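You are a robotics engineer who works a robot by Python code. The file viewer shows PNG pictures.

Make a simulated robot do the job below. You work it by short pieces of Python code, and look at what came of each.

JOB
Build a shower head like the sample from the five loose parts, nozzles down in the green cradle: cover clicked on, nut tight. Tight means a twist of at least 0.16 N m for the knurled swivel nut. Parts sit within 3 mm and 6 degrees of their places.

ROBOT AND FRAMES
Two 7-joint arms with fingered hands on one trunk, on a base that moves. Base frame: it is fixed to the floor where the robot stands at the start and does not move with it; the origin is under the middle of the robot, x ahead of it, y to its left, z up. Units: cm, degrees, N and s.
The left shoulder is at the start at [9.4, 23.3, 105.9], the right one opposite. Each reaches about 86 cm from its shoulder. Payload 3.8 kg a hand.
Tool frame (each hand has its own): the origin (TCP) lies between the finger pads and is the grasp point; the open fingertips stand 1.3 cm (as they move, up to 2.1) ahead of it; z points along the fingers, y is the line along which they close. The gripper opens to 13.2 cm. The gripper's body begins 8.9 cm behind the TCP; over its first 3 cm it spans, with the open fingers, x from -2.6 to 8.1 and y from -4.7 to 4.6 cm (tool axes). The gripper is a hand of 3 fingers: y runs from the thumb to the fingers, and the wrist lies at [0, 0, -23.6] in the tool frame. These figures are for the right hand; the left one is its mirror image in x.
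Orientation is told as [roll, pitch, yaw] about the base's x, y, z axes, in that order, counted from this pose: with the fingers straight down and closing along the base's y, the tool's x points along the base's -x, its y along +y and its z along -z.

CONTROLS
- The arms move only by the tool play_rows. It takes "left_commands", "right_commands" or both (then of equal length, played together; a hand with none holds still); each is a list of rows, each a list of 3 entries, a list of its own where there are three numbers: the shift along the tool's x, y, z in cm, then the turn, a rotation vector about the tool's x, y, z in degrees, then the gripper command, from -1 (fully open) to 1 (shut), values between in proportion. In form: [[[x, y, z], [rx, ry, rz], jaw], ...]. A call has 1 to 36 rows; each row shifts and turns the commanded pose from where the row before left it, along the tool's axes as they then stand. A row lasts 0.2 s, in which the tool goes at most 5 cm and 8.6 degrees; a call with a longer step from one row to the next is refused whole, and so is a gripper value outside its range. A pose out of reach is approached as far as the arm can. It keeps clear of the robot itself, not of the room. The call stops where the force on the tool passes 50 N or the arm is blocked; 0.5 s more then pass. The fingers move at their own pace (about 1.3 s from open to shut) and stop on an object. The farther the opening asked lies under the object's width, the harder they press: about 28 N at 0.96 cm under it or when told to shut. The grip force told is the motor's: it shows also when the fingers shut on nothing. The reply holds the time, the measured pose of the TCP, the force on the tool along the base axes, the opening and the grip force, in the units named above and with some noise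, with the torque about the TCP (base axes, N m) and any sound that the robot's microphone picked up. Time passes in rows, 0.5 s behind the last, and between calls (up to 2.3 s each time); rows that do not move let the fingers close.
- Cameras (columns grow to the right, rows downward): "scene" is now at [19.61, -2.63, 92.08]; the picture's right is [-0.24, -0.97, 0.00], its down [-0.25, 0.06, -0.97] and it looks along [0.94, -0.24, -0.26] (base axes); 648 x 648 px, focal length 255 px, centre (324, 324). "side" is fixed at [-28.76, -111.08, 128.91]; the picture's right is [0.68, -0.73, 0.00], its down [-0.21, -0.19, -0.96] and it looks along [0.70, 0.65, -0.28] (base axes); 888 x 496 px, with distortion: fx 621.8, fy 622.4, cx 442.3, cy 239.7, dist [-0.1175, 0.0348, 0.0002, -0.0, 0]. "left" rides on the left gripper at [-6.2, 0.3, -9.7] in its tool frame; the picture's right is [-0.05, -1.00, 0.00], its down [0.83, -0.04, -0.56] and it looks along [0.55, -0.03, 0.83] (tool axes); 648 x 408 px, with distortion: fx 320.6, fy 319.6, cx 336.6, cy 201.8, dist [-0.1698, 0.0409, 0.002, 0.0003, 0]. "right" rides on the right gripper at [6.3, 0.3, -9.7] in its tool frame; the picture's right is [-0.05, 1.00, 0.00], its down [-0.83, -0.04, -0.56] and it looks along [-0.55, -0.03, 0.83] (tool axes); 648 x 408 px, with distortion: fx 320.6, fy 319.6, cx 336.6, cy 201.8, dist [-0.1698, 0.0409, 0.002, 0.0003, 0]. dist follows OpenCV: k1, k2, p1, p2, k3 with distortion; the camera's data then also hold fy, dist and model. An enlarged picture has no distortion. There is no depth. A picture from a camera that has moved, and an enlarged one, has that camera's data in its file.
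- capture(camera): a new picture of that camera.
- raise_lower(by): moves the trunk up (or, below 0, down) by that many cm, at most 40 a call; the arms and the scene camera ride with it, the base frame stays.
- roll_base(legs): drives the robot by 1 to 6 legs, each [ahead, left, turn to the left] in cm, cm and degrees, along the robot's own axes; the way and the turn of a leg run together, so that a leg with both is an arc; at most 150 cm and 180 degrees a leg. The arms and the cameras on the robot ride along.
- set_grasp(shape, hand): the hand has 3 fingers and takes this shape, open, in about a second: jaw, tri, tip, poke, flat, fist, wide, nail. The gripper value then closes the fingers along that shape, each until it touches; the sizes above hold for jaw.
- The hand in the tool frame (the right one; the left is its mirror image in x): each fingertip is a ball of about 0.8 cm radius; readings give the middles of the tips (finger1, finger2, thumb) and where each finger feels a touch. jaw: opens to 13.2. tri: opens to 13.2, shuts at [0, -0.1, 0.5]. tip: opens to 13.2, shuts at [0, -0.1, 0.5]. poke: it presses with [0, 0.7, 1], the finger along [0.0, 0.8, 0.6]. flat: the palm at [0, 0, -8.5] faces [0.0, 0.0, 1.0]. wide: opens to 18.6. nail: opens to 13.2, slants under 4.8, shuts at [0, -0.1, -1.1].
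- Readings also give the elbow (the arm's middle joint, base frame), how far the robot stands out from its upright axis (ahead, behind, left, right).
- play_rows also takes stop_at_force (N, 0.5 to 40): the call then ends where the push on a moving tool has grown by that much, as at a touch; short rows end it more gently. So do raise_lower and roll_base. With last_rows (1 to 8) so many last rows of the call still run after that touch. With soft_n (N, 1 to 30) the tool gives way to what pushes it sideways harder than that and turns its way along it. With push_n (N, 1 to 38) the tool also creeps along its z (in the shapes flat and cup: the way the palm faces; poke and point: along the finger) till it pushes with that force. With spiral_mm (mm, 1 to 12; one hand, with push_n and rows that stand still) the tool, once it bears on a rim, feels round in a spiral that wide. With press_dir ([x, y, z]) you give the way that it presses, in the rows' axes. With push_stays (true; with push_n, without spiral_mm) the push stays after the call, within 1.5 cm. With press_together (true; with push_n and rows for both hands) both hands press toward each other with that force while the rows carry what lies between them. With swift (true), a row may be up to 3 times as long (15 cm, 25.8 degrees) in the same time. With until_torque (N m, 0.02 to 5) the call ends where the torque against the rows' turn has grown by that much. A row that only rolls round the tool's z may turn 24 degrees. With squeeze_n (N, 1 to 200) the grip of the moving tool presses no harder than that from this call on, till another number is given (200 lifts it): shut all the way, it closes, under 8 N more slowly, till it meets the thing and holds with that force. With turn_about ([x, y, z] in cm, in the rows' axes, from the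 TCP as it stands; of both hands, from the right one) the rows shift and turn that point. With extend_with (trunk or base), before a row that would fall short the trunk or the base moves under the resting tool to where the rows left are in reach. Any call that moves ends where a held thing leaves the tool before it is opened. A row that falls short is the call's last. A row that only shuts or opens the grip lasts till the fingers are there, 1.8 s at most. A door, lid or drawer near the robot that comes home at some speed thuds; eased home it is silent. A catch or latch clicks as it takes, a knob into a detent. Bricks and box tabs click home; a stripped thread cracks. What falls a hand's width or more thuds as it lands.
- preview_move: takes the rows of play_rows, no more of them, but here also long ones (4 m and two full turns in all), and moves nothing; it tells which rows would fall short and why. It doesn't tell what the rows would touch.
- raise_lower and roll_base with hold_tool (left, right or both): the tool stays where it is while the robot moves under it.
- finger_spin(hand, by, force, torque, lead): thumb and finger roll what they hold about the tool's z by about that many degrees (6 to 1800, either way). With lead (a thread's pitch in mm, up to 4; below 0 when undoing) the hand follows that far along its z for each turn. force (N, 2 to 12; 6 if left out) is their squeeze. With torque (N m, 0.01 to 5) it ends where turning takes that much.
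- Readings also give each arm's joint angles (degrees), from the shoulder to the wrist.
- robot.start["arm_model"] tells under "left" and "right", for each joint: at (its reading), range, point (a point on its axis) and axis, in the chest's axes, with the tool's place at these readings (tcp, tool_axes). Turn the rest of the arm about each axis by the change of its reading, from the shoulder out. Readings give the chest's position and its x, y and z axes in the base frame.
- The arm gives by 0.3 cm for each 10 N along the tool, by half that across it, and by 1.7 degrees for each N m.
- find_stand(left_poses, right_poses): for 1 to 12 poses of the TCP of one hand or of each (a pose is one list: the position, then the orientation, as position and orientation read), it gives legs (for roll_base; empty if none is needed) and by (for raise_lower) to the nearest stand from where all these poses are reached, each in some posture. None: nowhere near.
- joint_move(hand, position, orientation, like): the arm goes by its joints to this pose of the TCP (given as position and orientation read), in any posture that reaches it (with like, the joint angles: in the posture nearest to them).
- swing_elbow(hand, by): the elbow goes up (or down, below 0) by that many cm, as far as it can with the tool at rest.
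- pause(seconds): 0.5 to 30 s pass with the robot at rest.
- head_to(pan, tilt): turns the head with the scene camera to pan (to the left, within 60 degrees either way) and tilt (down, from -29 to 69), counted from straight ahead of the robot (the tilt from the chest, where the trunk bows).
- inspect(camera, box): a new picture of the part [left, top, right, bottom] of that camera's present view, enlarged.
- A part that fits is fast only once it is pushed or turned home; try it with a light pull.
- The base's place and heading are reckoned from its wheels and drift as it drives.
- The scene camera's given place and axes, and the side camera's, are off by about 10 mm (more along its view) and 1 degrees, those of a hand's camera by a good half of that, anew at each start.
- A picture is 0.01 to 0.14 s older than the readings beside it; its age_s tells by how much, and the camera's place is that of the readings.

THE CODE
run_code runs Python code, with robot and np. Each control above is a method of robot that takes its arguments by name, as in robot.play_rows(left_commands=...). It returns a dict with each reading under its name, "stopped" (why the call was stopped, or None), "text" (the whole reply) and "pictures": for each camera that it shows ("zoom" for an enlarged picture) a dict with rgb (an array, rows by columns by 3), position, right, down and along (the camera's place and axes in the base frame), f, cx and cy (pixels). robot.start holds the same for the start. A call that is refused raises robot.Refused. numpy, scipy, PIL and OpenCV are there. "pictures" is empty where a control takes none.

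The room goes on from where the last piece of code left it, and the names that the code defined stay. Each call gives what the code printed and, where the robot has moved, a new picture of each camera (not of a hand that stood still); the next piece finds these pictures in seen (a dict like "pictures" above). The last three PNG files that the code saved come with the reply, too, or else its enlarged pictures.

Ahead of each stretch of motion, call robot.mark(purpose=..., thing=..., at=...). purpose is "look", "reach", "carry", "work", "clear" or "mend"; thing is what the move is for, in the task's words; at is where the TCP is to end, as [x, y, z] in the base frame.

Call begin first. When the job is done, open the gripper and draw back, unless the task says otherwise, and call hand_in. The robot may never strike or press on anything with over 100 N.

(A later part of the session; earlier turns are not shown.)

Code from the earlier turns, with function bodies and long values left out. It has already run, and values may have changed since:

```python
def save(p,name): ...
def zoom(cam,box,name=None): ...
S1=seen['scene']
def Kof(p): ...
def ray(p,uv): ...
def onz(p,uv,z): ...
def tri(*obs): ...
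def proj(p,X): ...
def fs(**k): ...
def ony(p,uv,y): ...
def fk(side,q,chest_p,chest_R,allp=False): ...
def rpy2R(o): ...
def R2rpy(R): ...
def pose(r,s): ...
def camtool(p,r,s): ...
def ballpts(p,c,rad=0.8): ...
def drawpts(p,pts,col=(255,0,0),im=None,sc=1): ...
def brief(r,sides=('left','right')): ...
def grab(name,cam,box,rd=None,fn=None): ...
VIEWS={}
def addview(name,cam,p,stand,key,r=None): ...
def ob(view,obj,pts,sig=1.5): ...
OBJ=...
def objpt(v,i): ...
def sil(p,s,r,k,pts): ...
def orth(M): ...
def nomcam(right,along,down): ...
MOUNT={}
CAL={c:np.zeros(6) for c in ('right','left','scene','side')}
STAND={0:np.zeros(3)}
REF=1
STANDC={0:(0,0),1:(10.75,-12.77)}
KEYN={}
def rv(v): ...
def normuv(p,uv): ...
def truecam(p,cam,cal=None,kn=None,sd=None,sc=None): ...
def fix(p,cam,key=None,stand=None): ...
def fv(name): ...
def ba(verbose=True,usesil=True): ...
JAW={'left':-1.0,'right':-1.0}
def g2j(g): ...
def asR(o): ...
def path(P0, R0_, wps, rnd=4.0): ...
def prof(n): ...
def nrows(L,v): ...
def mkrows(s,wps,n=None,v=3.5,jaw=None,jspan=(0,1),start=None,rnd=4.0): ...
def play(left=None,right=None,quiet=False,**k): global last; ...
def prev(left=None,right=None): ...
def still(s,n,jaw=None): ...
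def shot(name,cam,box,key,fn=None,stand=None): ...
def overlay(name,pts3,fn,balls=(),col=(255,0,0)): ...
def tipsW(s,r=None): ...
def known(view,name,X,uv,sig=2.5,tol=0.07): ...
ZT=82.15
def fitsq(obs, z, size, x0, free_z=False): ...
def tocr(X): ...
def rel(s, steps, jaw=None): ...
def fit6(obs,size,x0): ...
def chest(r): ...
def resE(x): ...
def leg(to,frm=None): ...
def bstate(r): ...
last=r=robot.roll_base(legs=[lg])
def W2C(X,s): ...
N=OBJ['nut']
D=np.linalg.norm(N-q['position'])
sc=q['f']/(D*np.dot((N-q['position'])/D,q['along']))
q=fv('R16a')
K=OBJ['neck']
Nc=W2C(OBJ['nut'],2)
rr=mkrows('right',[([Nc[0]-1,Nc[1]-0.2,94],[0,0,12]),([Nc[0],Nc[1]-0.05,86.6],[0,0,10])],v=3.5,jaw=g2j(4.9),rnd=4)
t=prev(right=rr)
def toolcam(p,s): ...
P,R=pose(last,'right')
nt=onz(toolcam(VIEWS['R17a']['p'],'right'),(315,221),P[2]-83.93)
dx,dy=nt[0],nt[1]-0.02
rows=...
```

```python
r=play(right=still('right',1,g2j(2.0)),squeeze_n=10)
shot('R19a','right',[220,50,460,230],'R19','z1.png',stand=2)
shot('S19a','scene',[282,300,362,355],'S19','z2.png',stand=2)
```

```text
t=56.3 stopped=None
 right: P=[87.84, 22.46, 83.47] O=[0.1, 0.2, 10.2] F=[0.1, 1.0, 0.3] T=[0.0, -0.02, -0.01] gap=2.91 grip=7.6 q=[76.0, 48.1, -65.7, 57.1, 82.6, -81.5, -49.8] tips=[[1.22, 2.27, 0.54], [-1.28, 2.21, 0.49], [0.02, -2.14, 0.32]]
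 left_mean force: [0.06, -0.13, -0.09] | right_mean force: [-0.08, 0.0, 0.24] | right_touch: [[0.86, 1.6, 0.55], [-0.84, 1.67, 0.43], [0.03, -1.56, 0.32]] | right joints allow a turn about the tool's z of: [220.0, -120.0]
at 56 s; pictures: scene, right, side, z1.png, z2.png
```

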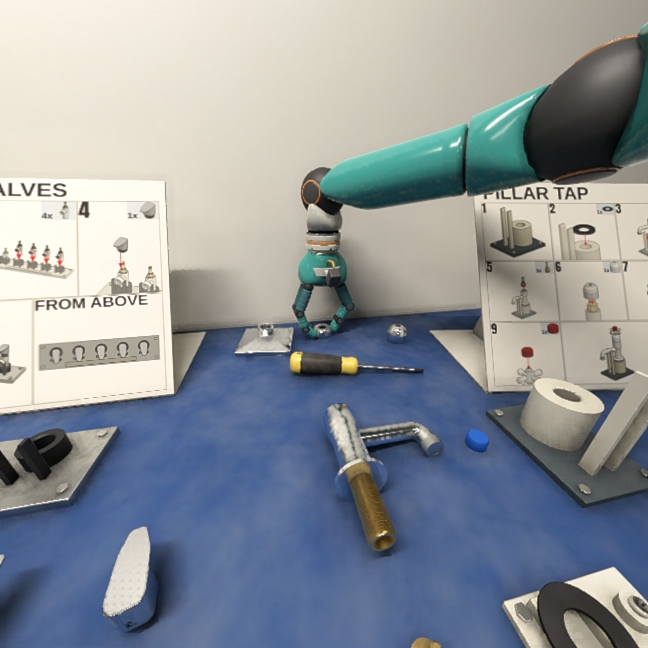

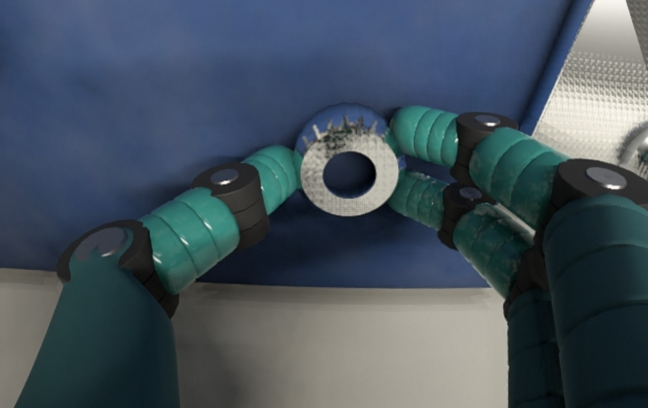

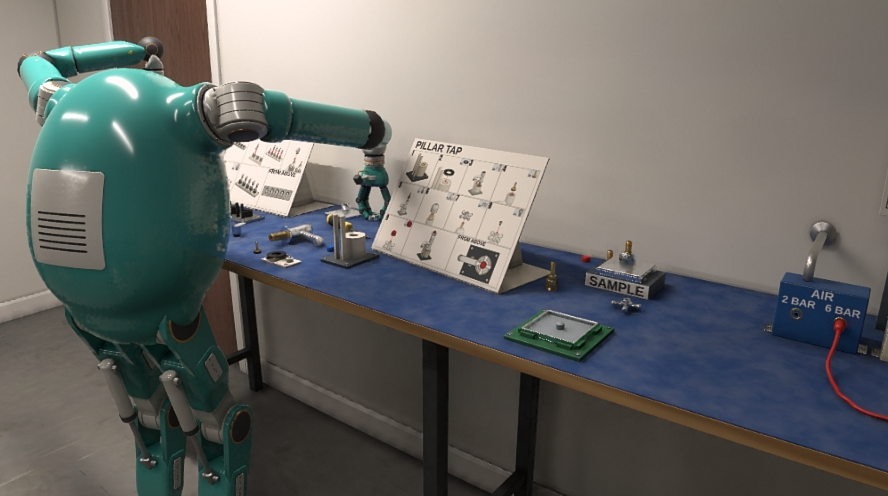

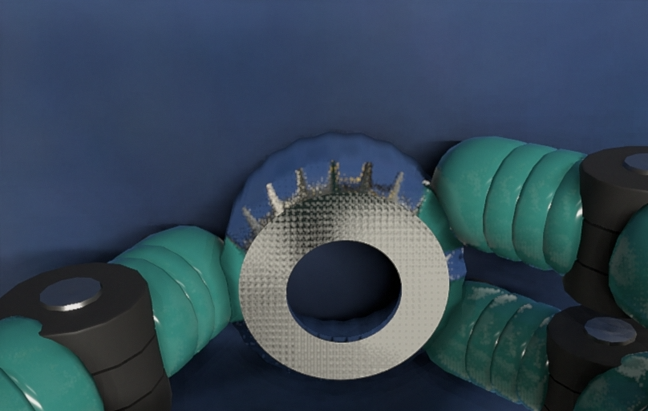

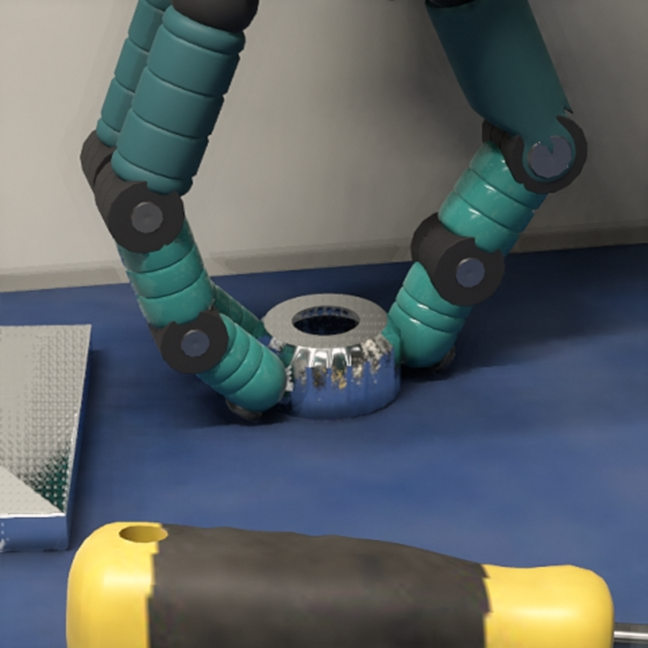

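```python
S16=fix(seen['scene'],'scene',stand=2)
b=last['robot x, y, heading']
def b2w(x,y,z,b=None):
    b=b or last['robot x, y, heading']; return rv([0,0,b[2]])@np.array([x,y,z],float)+[b[0],b[1],0]
print('valve card corner',tri((S16,(165,181)),(fix(S1,'scene',stand=0),(291,215))), 'foot',onz(S16,(173,394),ZT))
P,R=pose(last,'right')
robot.mark(purpose="carry", thing="the knurled swivel nut", at=b2w(38,-24,103).round(1).tolist())
rr=mkrows('right',[([P[0],P[1],92],R),(b2w(38,-24,103),[0,0,b[2]])],v=3.0,rnd=4,n=16)
ll=mkrows('left',[(b2w(39,17,106),[0,0,b[2]+100])],n=16,jaw=g2j(8))
print(max(np.linalg.norm(x[1]) for x in ll),max(np.linalg.norm(x[0]) for x in rr))
t=prev(ll,rr)
if t.startswith('every'): r=play(ll,rr)
```

```text
valve card corner (array([ 88.05,  47.04, 108.79]), [0.05, 0.05]) foot [71.74 45.27 82.15]
7.69235002908734 2.5469991166076205
every row is in reach
left fingertips at the last pose, as now bent (base frame): [[42.4, 52.0, 105.6], [43.8, 50.1, 105.6], [55.1, 59.9, 105.6]]
right fingertips at the last pose, as now bent (base frame): [[64.1, 19.8, 102.4], [66.3, 20.8, 102.4], [67.1, 16.3, 102.6]]
t=60.0 stopped=None
 left: P=[49.03, 55.41, 106.03] O=[0.4, -0.1, 126.6] F=[-0.5, -0.8, 0.1] T=[-0.01, 0.0, 0.01] gap=7.99 grip=0.1 q=[106.5, 69.1, -75.8, 116.1, -71.0, 89.8, 80.3] tips=[[-1.14, 4.68, 0.56], [1.16, 4.67, 0.65], [0.03, -4.89, 0.43]]
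 right: P=[66.22, 18.47, 102.92] O=[-0.3, -0.1, 26.3] F=[0.2, -0.3, -0.4] T=[0.0, 0.0, 0.01] gap=2.87 grip=10.2 q=[83.4, 76.8, -54.8, 121.8, 101.4, -97.0, -24.5] tips=[[1.15, 2.24, 0.47], [-1.28, 2.21, 0.49], [0.02, -2.14, 0.32]]
 right_touch: [[0.74, 1.75, 0.47], [-0.92, 1.61, 0.48], [0.05, -1.6, 0.39]] | left joints allow a turn about the tool's z of: [250.0, -90.0] | right joints allow a turn about the tool's z of: [200.0, -150.0]
at 60 s; pictures: scene, right, left, side
```

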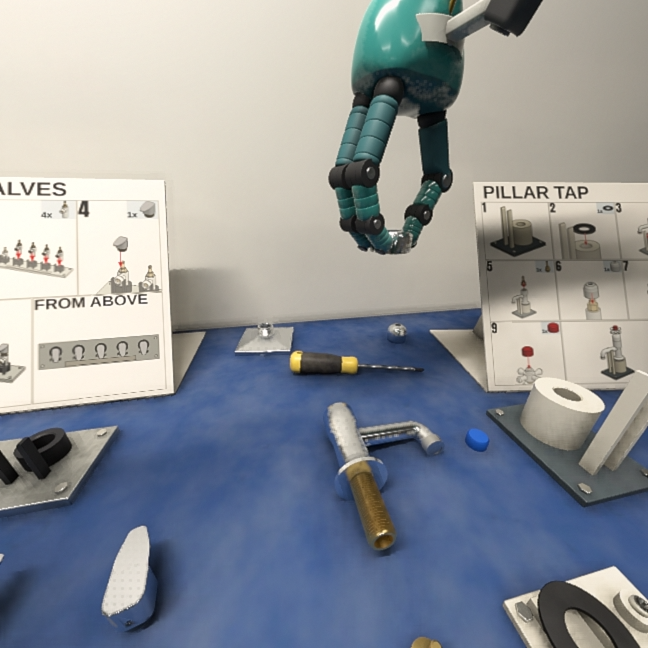

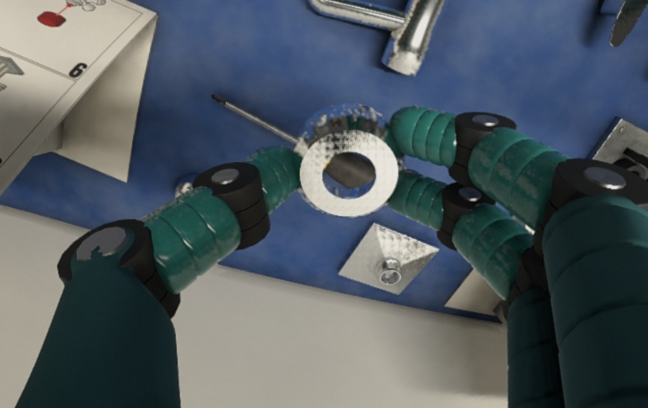

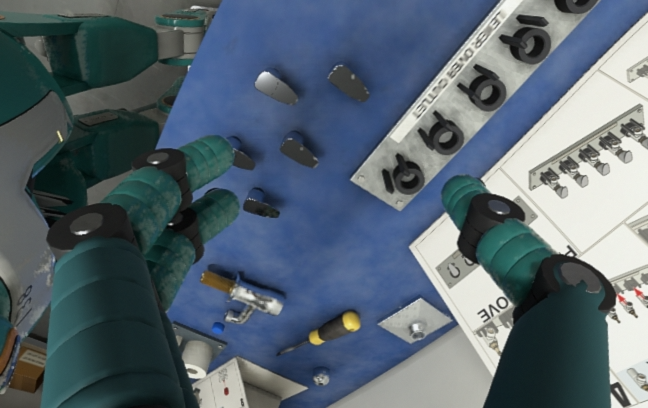

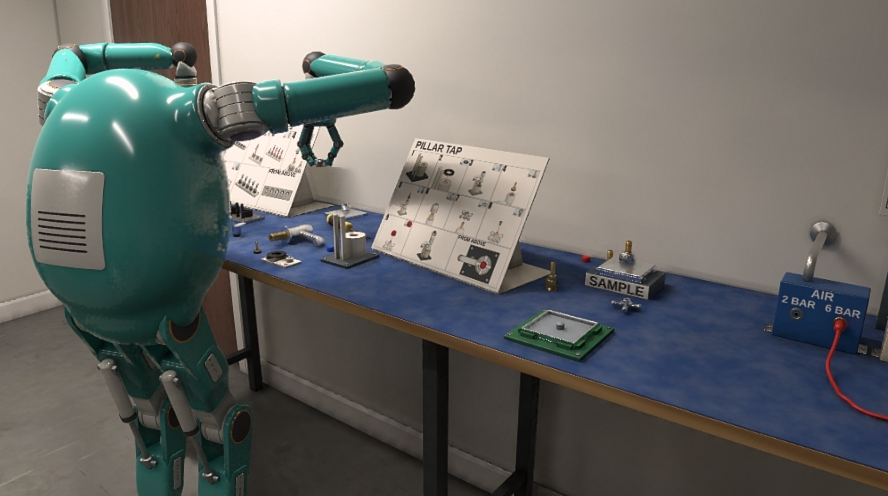

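```python
shot('L20a','left',[365,285,470,355],'L20',stand=2,fn='z3.png')
Kc=W2C(OBJ['neck'],2)
robot.mark(purpose="reach", thing="the cover", at=[Kc[0],Kc[1],85])
lg=leg([22.3,17.5,-16.5]); print(lg)
last=r=robot.roll_base(legs=[lg]); brief(r); bstate(r); STANDC[3]=tuple(r['robot x, y, heading'][:2])
```

```text
[0.29, -5.62, -42.9]
t=62.5 stopped=None
 left: P=[64.6, 23.24, 106.0] O=[0.5, 0.0, 84.6] F=[-0.4, 0.2, 0.2] T=[-0.01, 0.01, -0.01] gap=7.99 grip=0.1 q=[106.5, 69.2, -75.7, 116.1, -71.0, 89.8, 80.2] tips=[[-1.14, 4.68, 0.56], [1.16, 4.67, 0.65], [0.03, -4.89, 0.43]]
 right: P=[52.64, -15.74, 103.01] O=[-0.2, -0.1, -15.6] F=[0.4, 0.2, -0.1] T=[-0.02, 0.02, 0.02] gap=2.87 grip=9.9 q=[83.3, 76.9, -54.8, 121.7, 101.4, -97.0, -24.7] tips=[[1.15, 2.24, 0.47], [-1.28, 2.21, 0.49], [0.02, -2.14, 0.32]]
 right_touch: [[0.73, 1.69, 0.5], [-0.96, 1.76, 0.52], [-0.01, -1.6, 0.41]]
base [22.38, 17.31, -15.4] chest [21.55, 17.51, 117.45] head [-32.0, 25.1]
at 62 s; pictures: scene, right, left, side, z3.png
```

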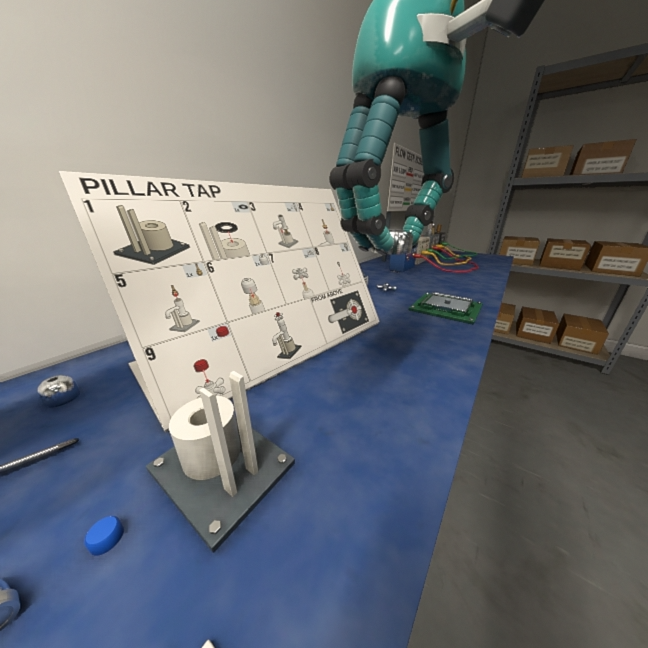

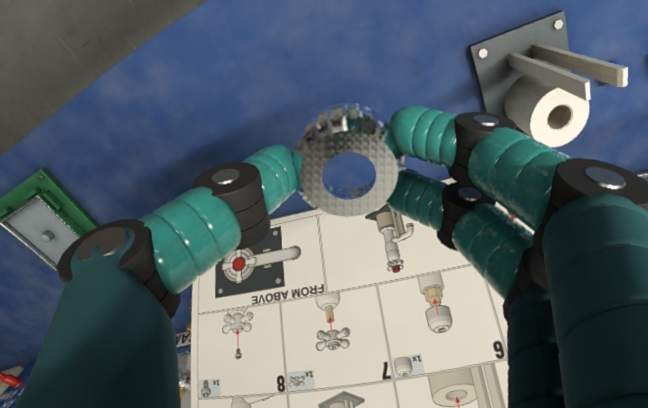

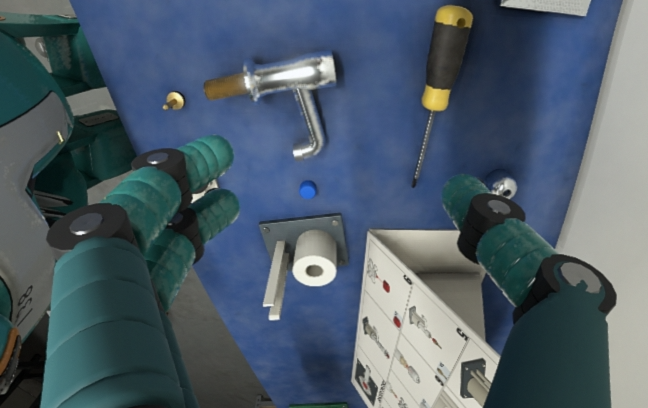

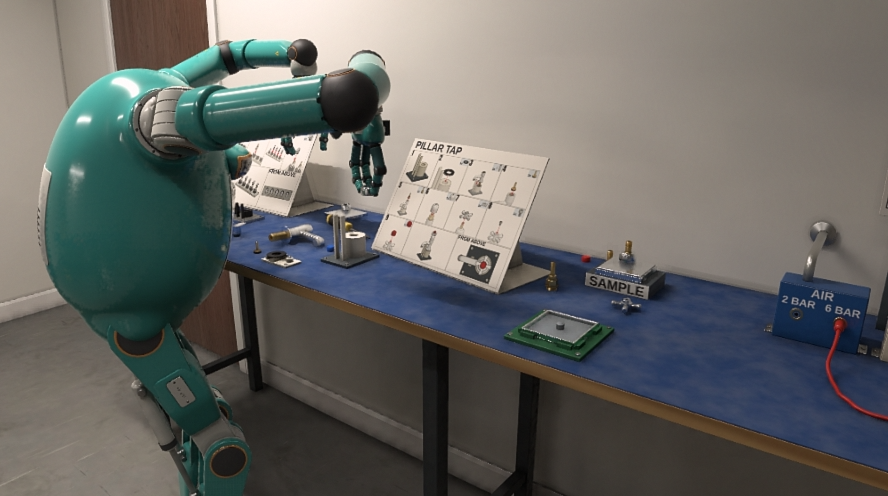

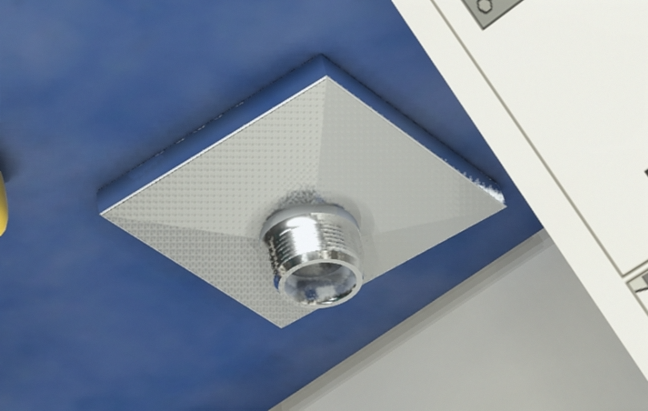

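```python
ob('L20a','cover',[(327,76),(507,206),(281,328),(101,214)]); ob('L20a','neck',[(321,283)])
L21=fix(seen['left'],'left')
print('cover corners from here',onz(L21,(501,7),83.05),onz(L21,(587,16),83.05),[W2C(objpt(OBJ['cover'],i),2) for i in (3,2)])
cD,cC=onz(L21,(501,7),83.05),onz(L21,(587,16),83.05); u=(cC-cD)/np.linalg.norm(cC-cD); c=(cC+cD)/2+4.65*np.array([-u[1],u[0],0]); print(c)
K3=(c+Kc)/2
ll=mkrows('left',[([K3[0]-2,K3[1]-1,97],[0,0,150]),([K3[0],K3[1],88.6],[0,0,162])],v=3.8,jaw=g2j(4.0),rnd=4)
t=prev(left=ll)
if t.startswith('every'):
    r=play(left=ll); print(r['left_elbow'])
    shot('L22','left',None,'L22',stand=3)
    shot('L22a','left',[200,20,470,260],'L22','z1.png',stand=3)
    shot('D22a','side',[308,180,388,232],'side','z2.png')
```

```text
cover corners from here [80.57 29.82 83.05] [90.   29.55 83.05] [array([80.42, 28.81, 83.1 ]), array([89.7 , 28.39, 83.1 ])]
[85.42 34.33 83.05]
every row is in reach
left fingertips at the last pose, as now bent (base frame): [[82.8, 29.6, 88.1], [85.1, 28.9, 88.1], [87.0, 38.4, 88.2]]
t=66.2 stopped=None
 left: P=[85.43, 33.8, 88.75] O=[0.1, 0.3, 161.7] F=[0.7, 0.3, -0.5] T=[-0.02, -0.02, 0.01] gap=3.8 grip=0.2 q=[88.7, 61.3, -87.2, 70.9, -80.7, 74.4, 114.3] tips=[[-1.25, 2.74, 0.47], [1.21, 2.79, 0.53], [0.01, -2.93, 0.44]]
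 right_touch: [[0.78, 1.68, 0.4], [-0.88, 1.67, 0.52], [0.0, -1.55, 0.35]] | left joints allow a turn about the tool's z of: [280.0, -60.0]
[62.29, 50.99, 119.85]
at 66 s; pictures: scene, left, side, z1.png, z2.png
```

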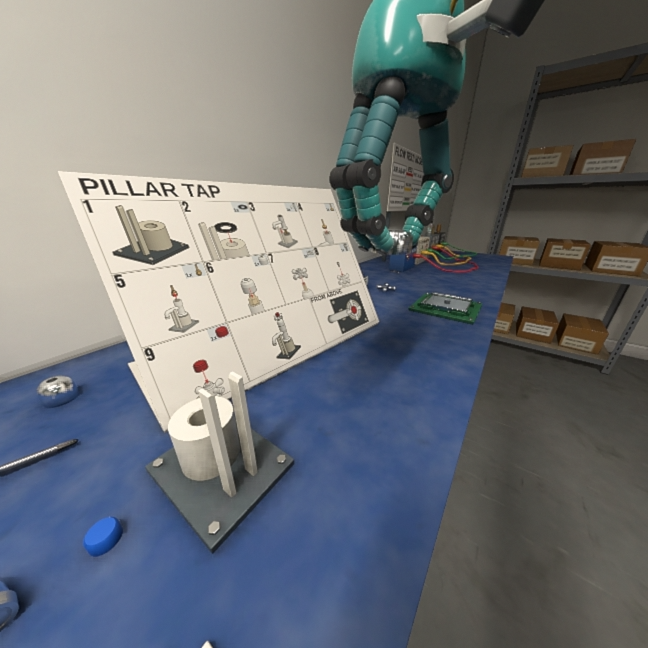

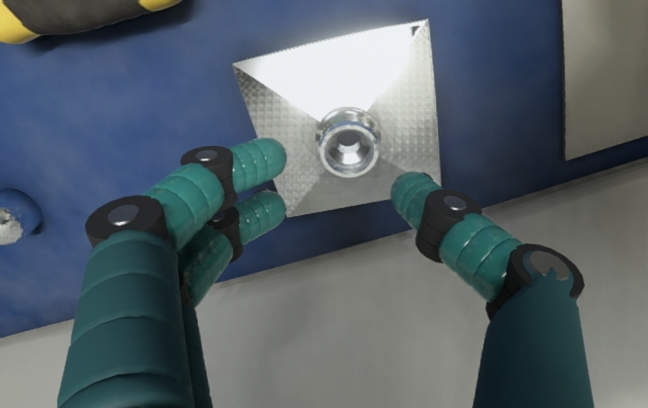

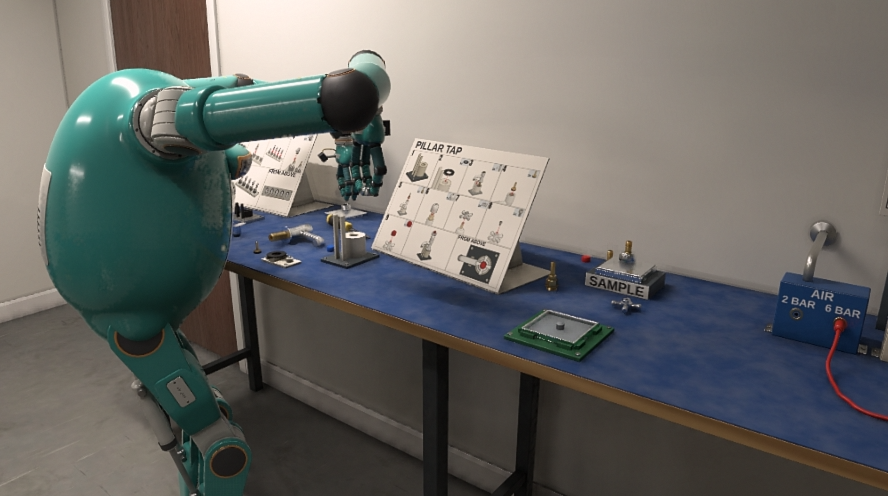

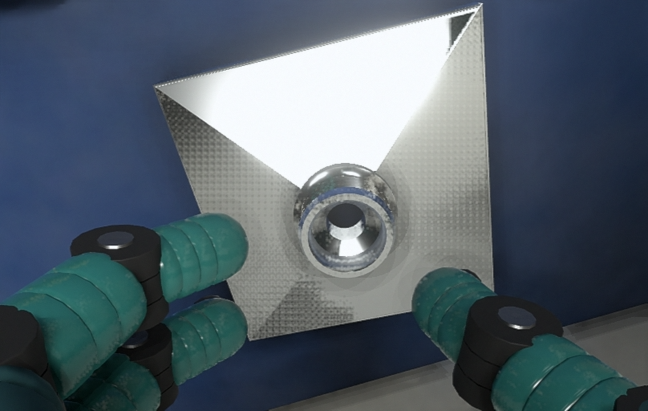

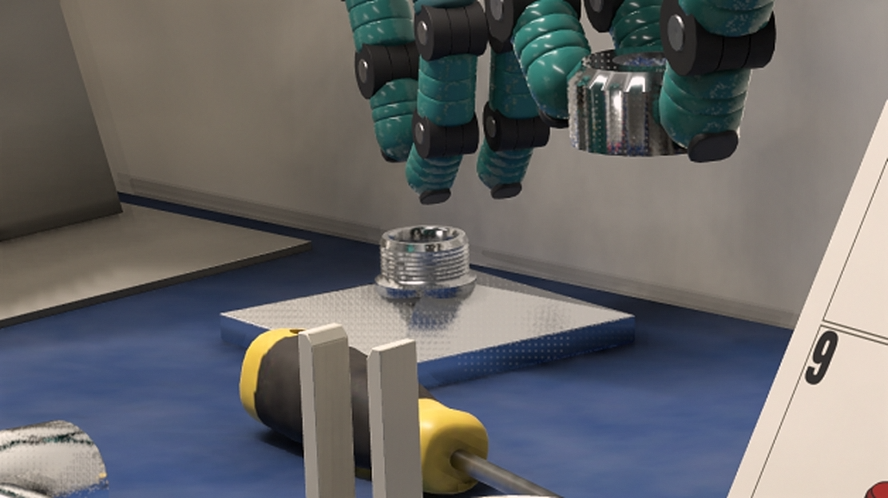

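```python
ob('L22a','cover',[(482,3),None,(251,341),(154,87)]); ob('L22a','neck',[(346,235)])
pz=VIEWS['L22a']['p']
sil(pz,'left',last,0,[(205,213),(228,215),(243,230),(248,248),(243,265),(230,277)])
sil(pz,'left',last,1,[(235,302),(246,318),(246,335),(238,350)])
sil(pz,'left',last,2,[(413,305),(418,285),(432,271),(450,267),(416,322)])
ba(False); print(CAL['left'],STAND,OBJ['cover'],OBJ['neck'],KEYN['L22'])
P,R=pose(last,'left')
tc=toolcam(pz,'left'); nt=onz(tc,(346,235),P[2]-OBJ['neck'][2]); print('neck in tool',nt, 'via world',R.T@(W2C(OBJ['neck'],3)-P))
dx,dy=nt[0],nt[1]-0.15; dz=P[2]-85.25
robot.mark(purpose="reach", thing="the cover", at=(P+R@[dx,dy,dz]).round(1).tolist())
j=JAW['left']
rows=[[[dx/2,dy/2,0.5],[0,0,0],j]]*2+[[[0,0,0.5],[0,0,0],j]]*3+[[[0,0,(dz-2.5)/4],[0,0,0],j]]*4
r=play(left=rows,stop_at_force=3)
shot('L23a','left',[180,0,490,270],'L23','z1.png',stand=3)
shot('D23a','side',[318,190,378,230],'side','z2.png')
```

```text
[-0.12  0.06 -0.32  0.23  0.34 -0.19] {0: array([ 0.14,  0.05, -0.32]), 2: array([-0.09,  0.29,  0.57]), 3: array([-0.08, -0.15, -0.12])} [85.14 34.15 83.01 -2.3   9.29] [85.11 34.14 85.6 ] [-0.   -0.    0.   -0.    0.01 -0.  ]
neck in tool [-0.4  -0.5   3.15] via world [-0.47 -0.51  3.15]
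t=68.7 stopped=None
 left: P=[85.22, 34.57, 85.22] O=[0.1, 0.3, 161.7] F=[-0.1, 0.6, -0.5] T=[0.01, 0.0, 0.0] gap=4.05 grip=0.0 q=[85.4, 60.3, -87.7, 69.9, -81.8, 71.0, 113.5] tips=[[-1.22, 2.77, 0.46], [1.21, 2.84, 0.43], [0.01, -2.93, 0.44]]
 right_touch: [[0.8, 1.73, 0.51], [-0.91, 1.76, 0.48], [-0.02, -1.62, 0.43]] | left joints allow a turn about the tool's z of: [280.0, -60.0]
at 69 s; pictures: scene, left, side, z1.png, z2.png
```

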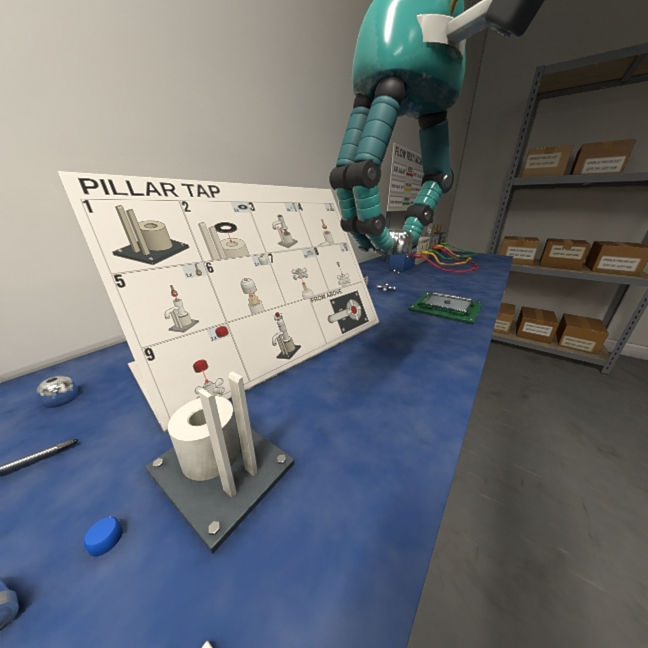

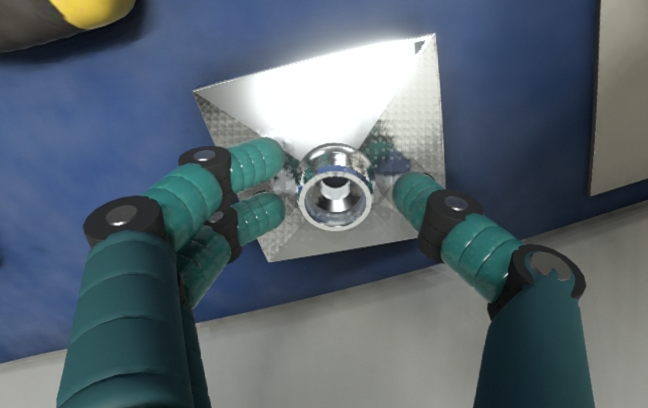

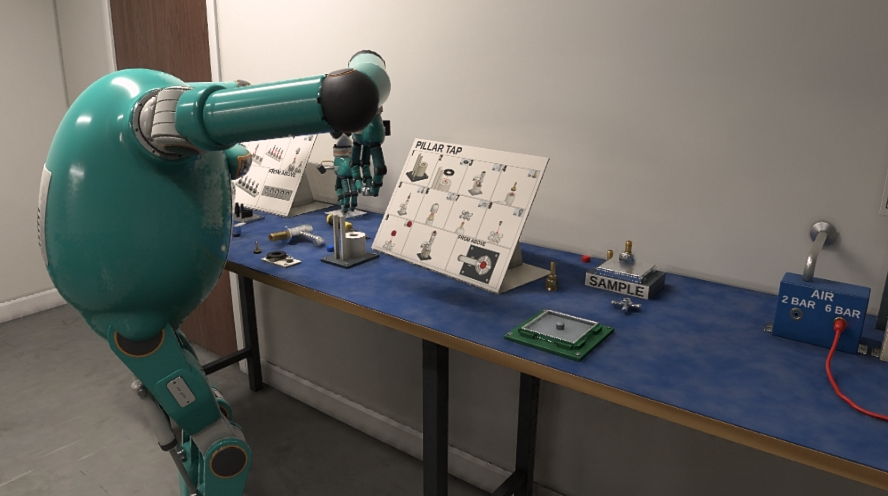

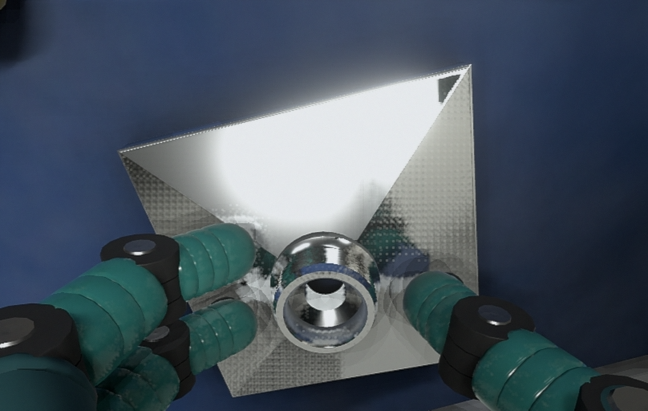

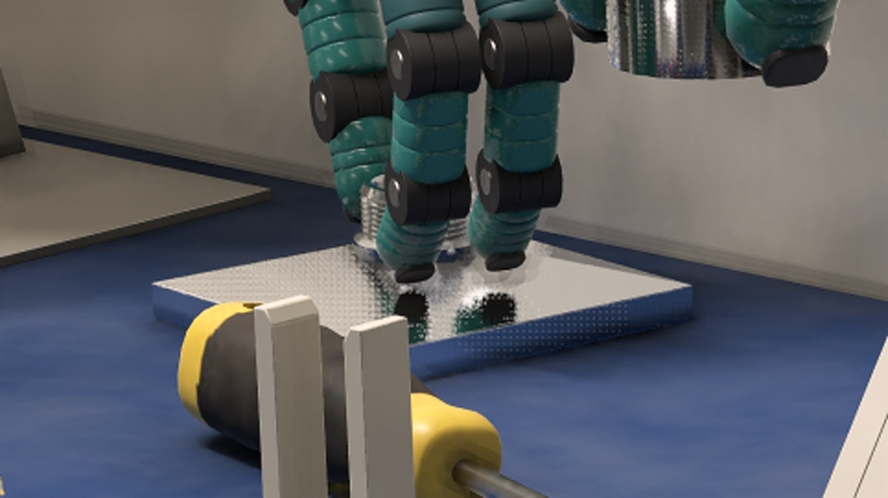

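```python
r=play(left=still('left',2,1.0),squeeze_n=15)
shot('L24a','left',[180,0,490,270],'L24','z1.png',stand=3)
shot('D24a','side',[318,190,378,230],'side','z2.png'); print(r['right_gripper_force'])
```

```text
t=70.2 stopped=None
 left: P=[85.25, 34.46, 85.32] O=[0.2, 0.3, 161.7] F=[0.8, 0.9, 2.1] T=[-0.05, -0.01, 0.04] gap=1.95 grip=15.0 q=[85.4, 60.3, -87.7, 69.8, -81.8, 71.1, 113.5] tips=[[-1.21, 1.68, 0.54], [1.19, 1.86, 0.45], [-0.02, -1.98, 0.42]]
 left_mean force: [0.17, -0.24, 0.92] | left_touch: [[-0.86, 1.48, 1.2], [0.83, 1.22, 0.47], [-0.04, -1.3, 0.52]] | right_mean force: [0.15, 0.05, -0.53] | right_touch: [[0.78, 1.71, 0.55], [-0.92, 1.7, 0.5], [0.03, -1.55, 0.4]] | left joints allow a turn about the tool's z of: [280.0, -60.0]
10.3
at 70 s; pictures: scene, left, side, z1.png, z2.png
```

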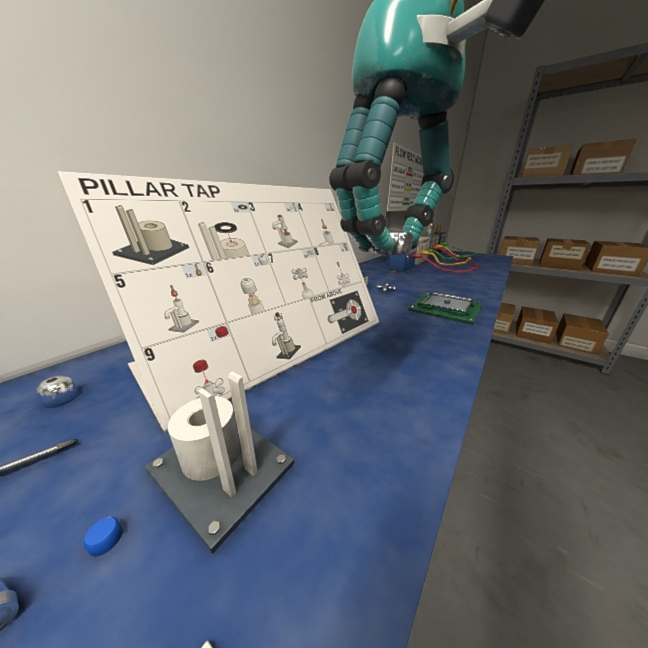

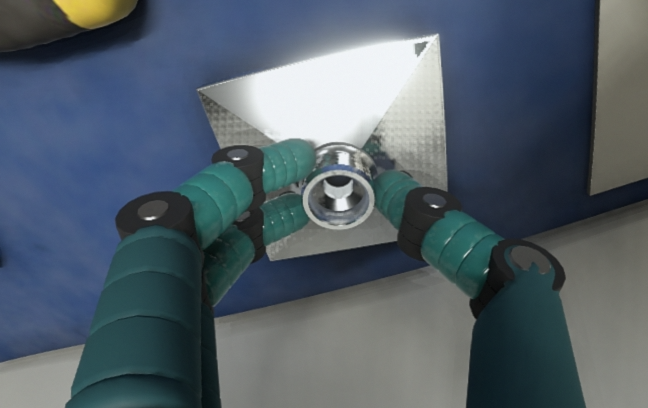

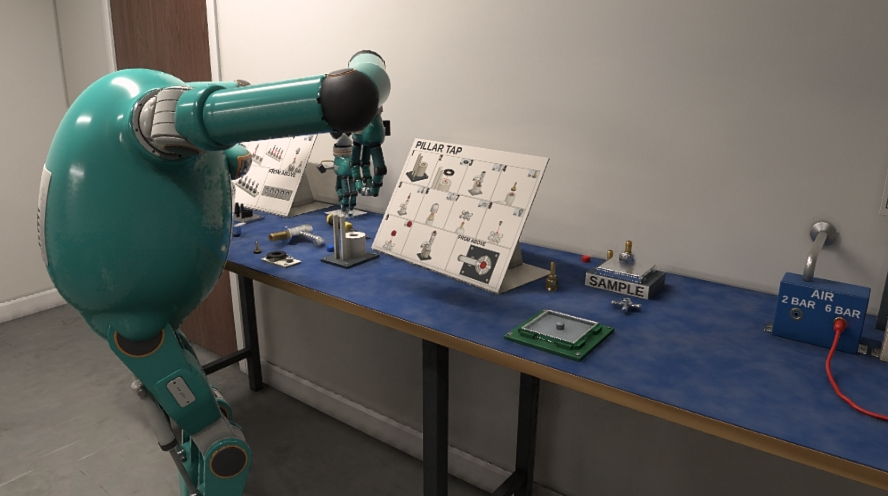

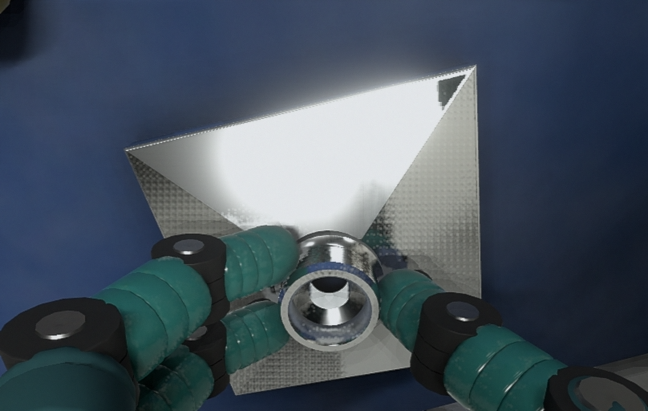

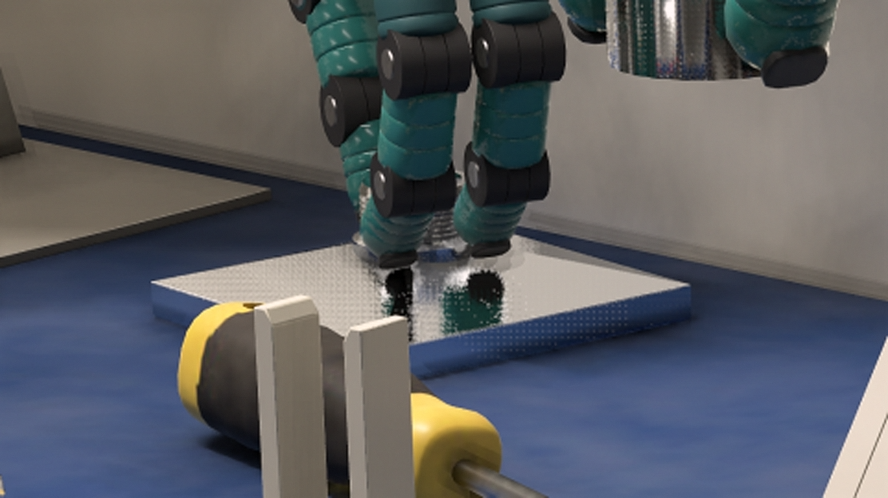

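```python
P,R=pose(last,'left'); b=last['robot x, y, heading']
robot.mark(purpose="carry", thing="the cover", at=[58,-59,86.5])
ll=mkrows('left',[([P[0],P[1],93],R),(b2w(40,8,103),[0,0,b[2]+125])],v=3.2,rnd=4)
t=prev(left=ll)
if t.startswith('every'):
    r=play(left=ll)
    shot('L25a','left',[180,0,490,270],'L25','z1.png',stand=3)
```

```text
every row is in reach
left fingertips at the last pose, as now bent (base frame): [[61.2, 14.7, 102.3], [61.9, 12.4, 102.3], [65.1, 14.8, 102.3]]
t=73.9 stopped=None
 left: P=[63.11, 14.08, 102.93] O=[0.4, -0.3, 109.7] F=[-0.1, -0.3, 0.2] T=[-0.01, 0.02, 0.03] gap=1.81 grip=14.9 q=[107.8, 52.8, -79.3, 109.4, -74.6, 85.8, 114.0] tips=[[-1.23, 1.64, 0.52], [1.18, 1.63, 0.5], [-0.02, -1.78, 0.4]]
 left_touch: [[-0.81, 1.25, 0.68], [0.84, 1.16, 0.47], [0.02, -1.16, 0.52]] | right_touch: [[0.82, 1.72, 0.34], [-0.93, 1.72, 0.54], [-0.09, -1.63, 0.44]] | left joints allow a turn about the tool's z of: [290.0, -60.0]
at 74 s; pictures: scene, left, side, z1.png
```

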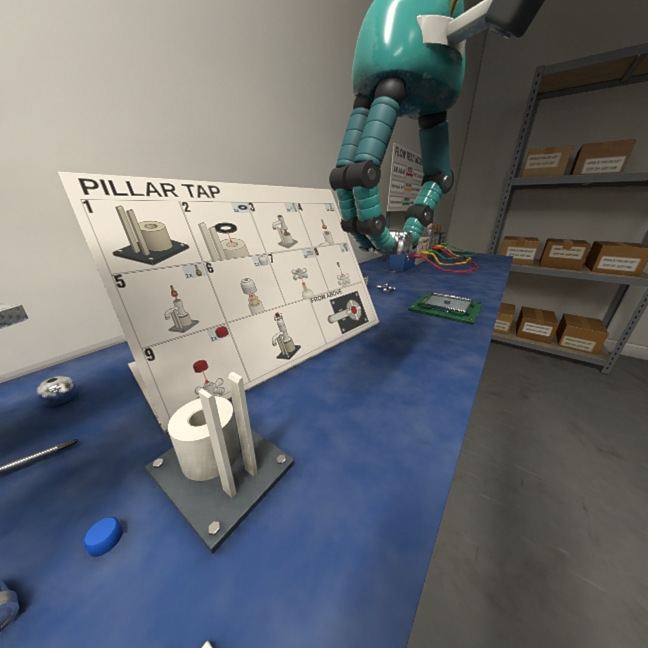

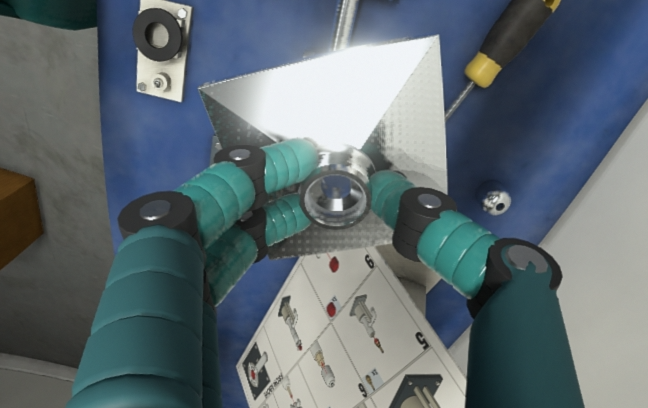

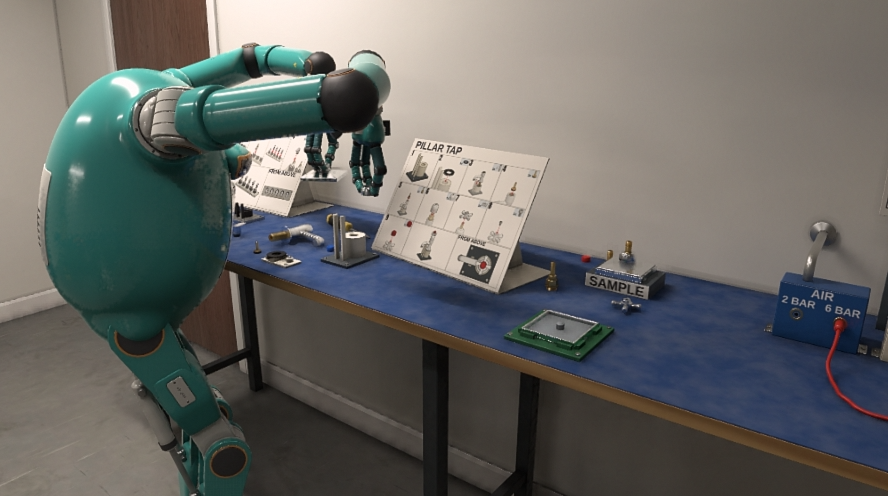

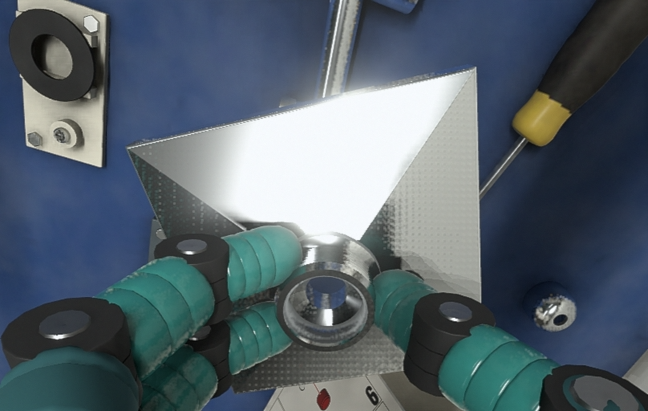

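```python
lg=leg([16,-54,2]); print(lg)
last=r=robot.roll_base(legs=[lg]); brief(r)
last=r=robot.head_to(pan=-10,tilt=38); bstate(r); STANDC[4]=tuple(r['robot x, y, heading'][:2])
```

```text
[2.05, -71.83, 17.5]
t=80.8 stopped=None
 left: P=[56.31, -44.74, 102.86] O=[0.3, -0.4, 127.2] F=[-0.3, 0.6, -1.1] T=[0.0, 0.0, -0.02] gap=1.82 grip=15.4 q=[107.9, 52.7, -79.3, 109.3, -74.7, 85.9, 114.1] tips=[[-1.23, 1.64, 0.52], [1.18, 1.63, 0.5], [0.04, -1.9, 0.47]]
 right: P=[55.1, -76.79, 102.89] O=[-0.3, -0.1, 1.7] F=[-0.5, -0.3, -0.2] T=[0.02, -0.01, 0.0] gap=2.77 grip=10.3 q=[83.2, 76.8, -54.9, 121.6, 101.3, -96.9, -24.7] tips=[[1.26, 2.05, 0.42], [-1.22, 2.07, 0.58], [0.04, -2.28, 0.45]]
 left_touch: [[-0.83, 1.19, 0.72], [0.85, 1.32, 0.75], [-0.03, -1.28, 0.47]] | right_touch: [[0.81, 1.66, 0.46], [-0.91, 1.59, 0.49], [0.02, -1.74, 0.45]]
base [16.51, -54.28, 2.1] chest [15.47, -54.2, 117.45] head [-10.0, 38.0]
at 82 s; pictures: scene, right, left, side
```

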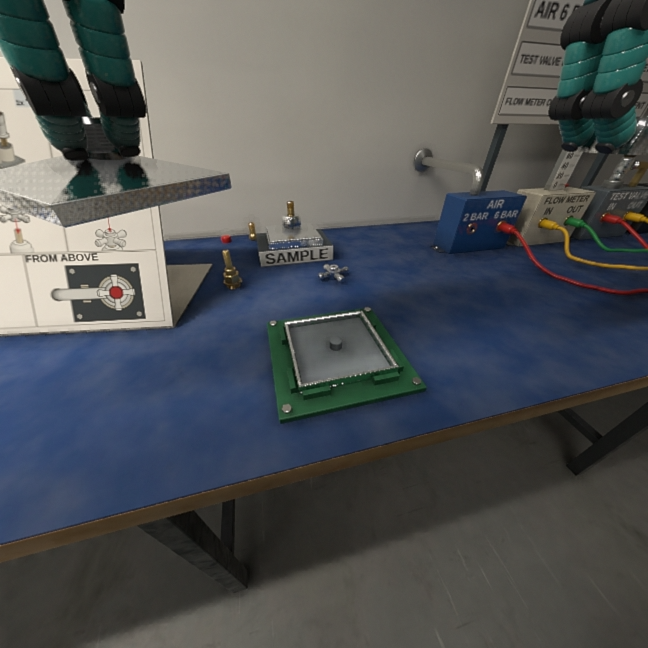

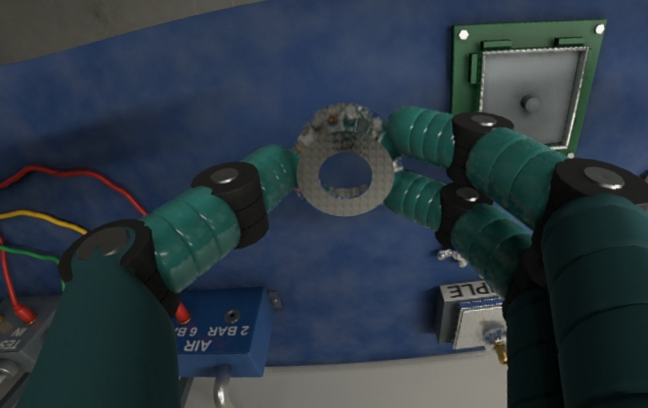

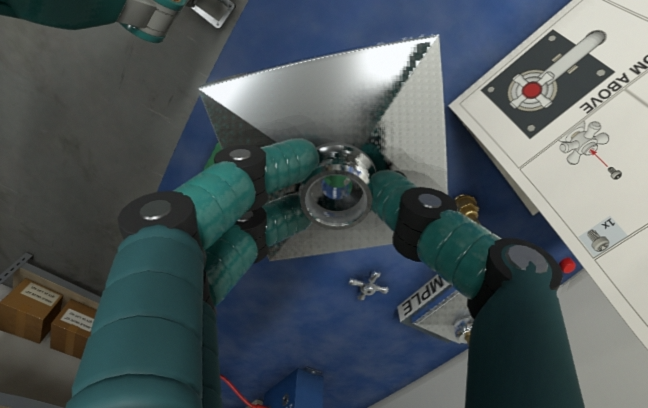

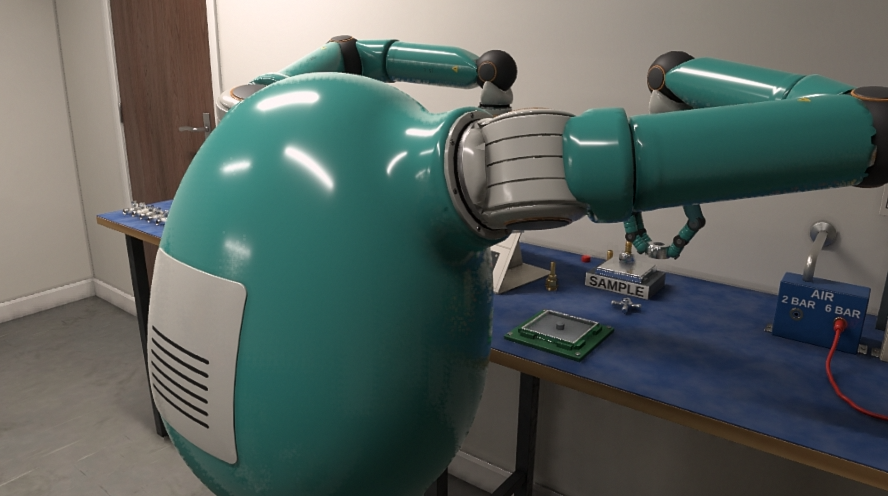

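```python
shot('S26a','scene',[255,285,440,435],'S26','z1.png',stand=4)
shot('R26a','right',[435,10,625,170],'R26','z2.png',stand=4)
shot('L26a','left',[180,15,470,275],'L26','z3.png',stand=4)
shot('S26','scene',None,'S26',stand=4)
```

```text
at 82 s; pictures: z1.png, z2.png, z3.png
```

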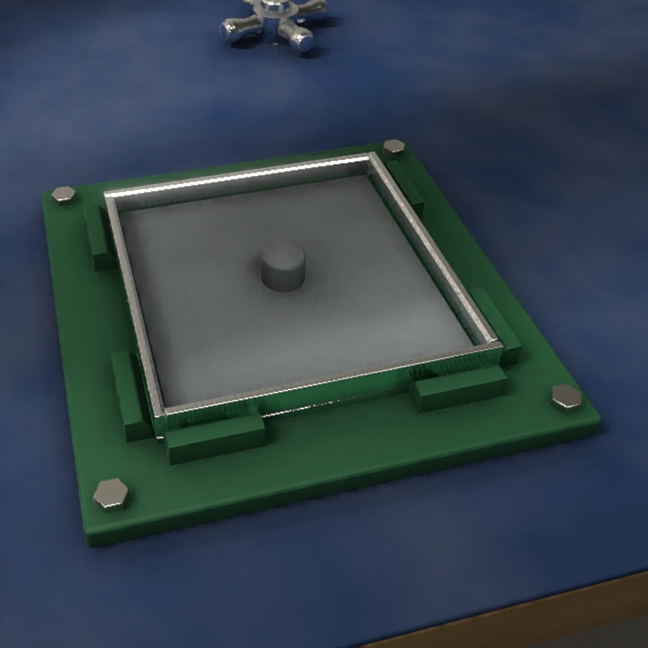

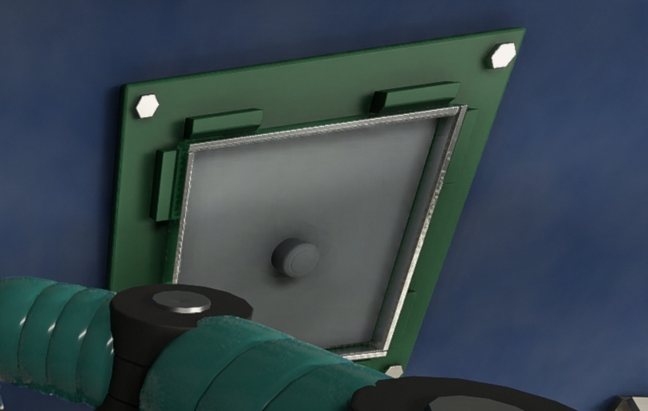

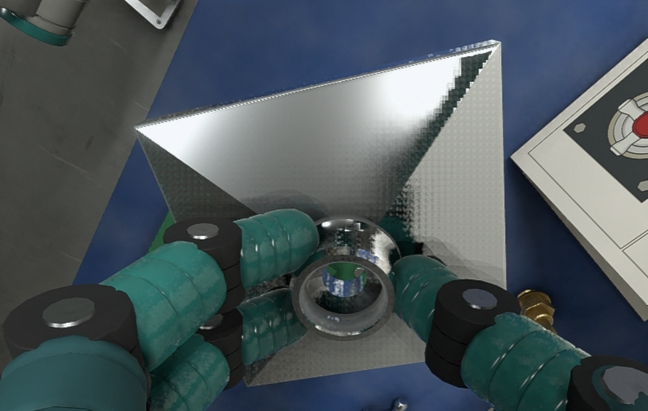

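```python
shot('S26b','scene',[0,110,250,260],'S26','z1.png',stand=4)
shot('S26c','scene',[235,190,345,280],'S26','z2.png',stand=4)
```

```text
at 82 s; pictures: z1.png, z2.png
```

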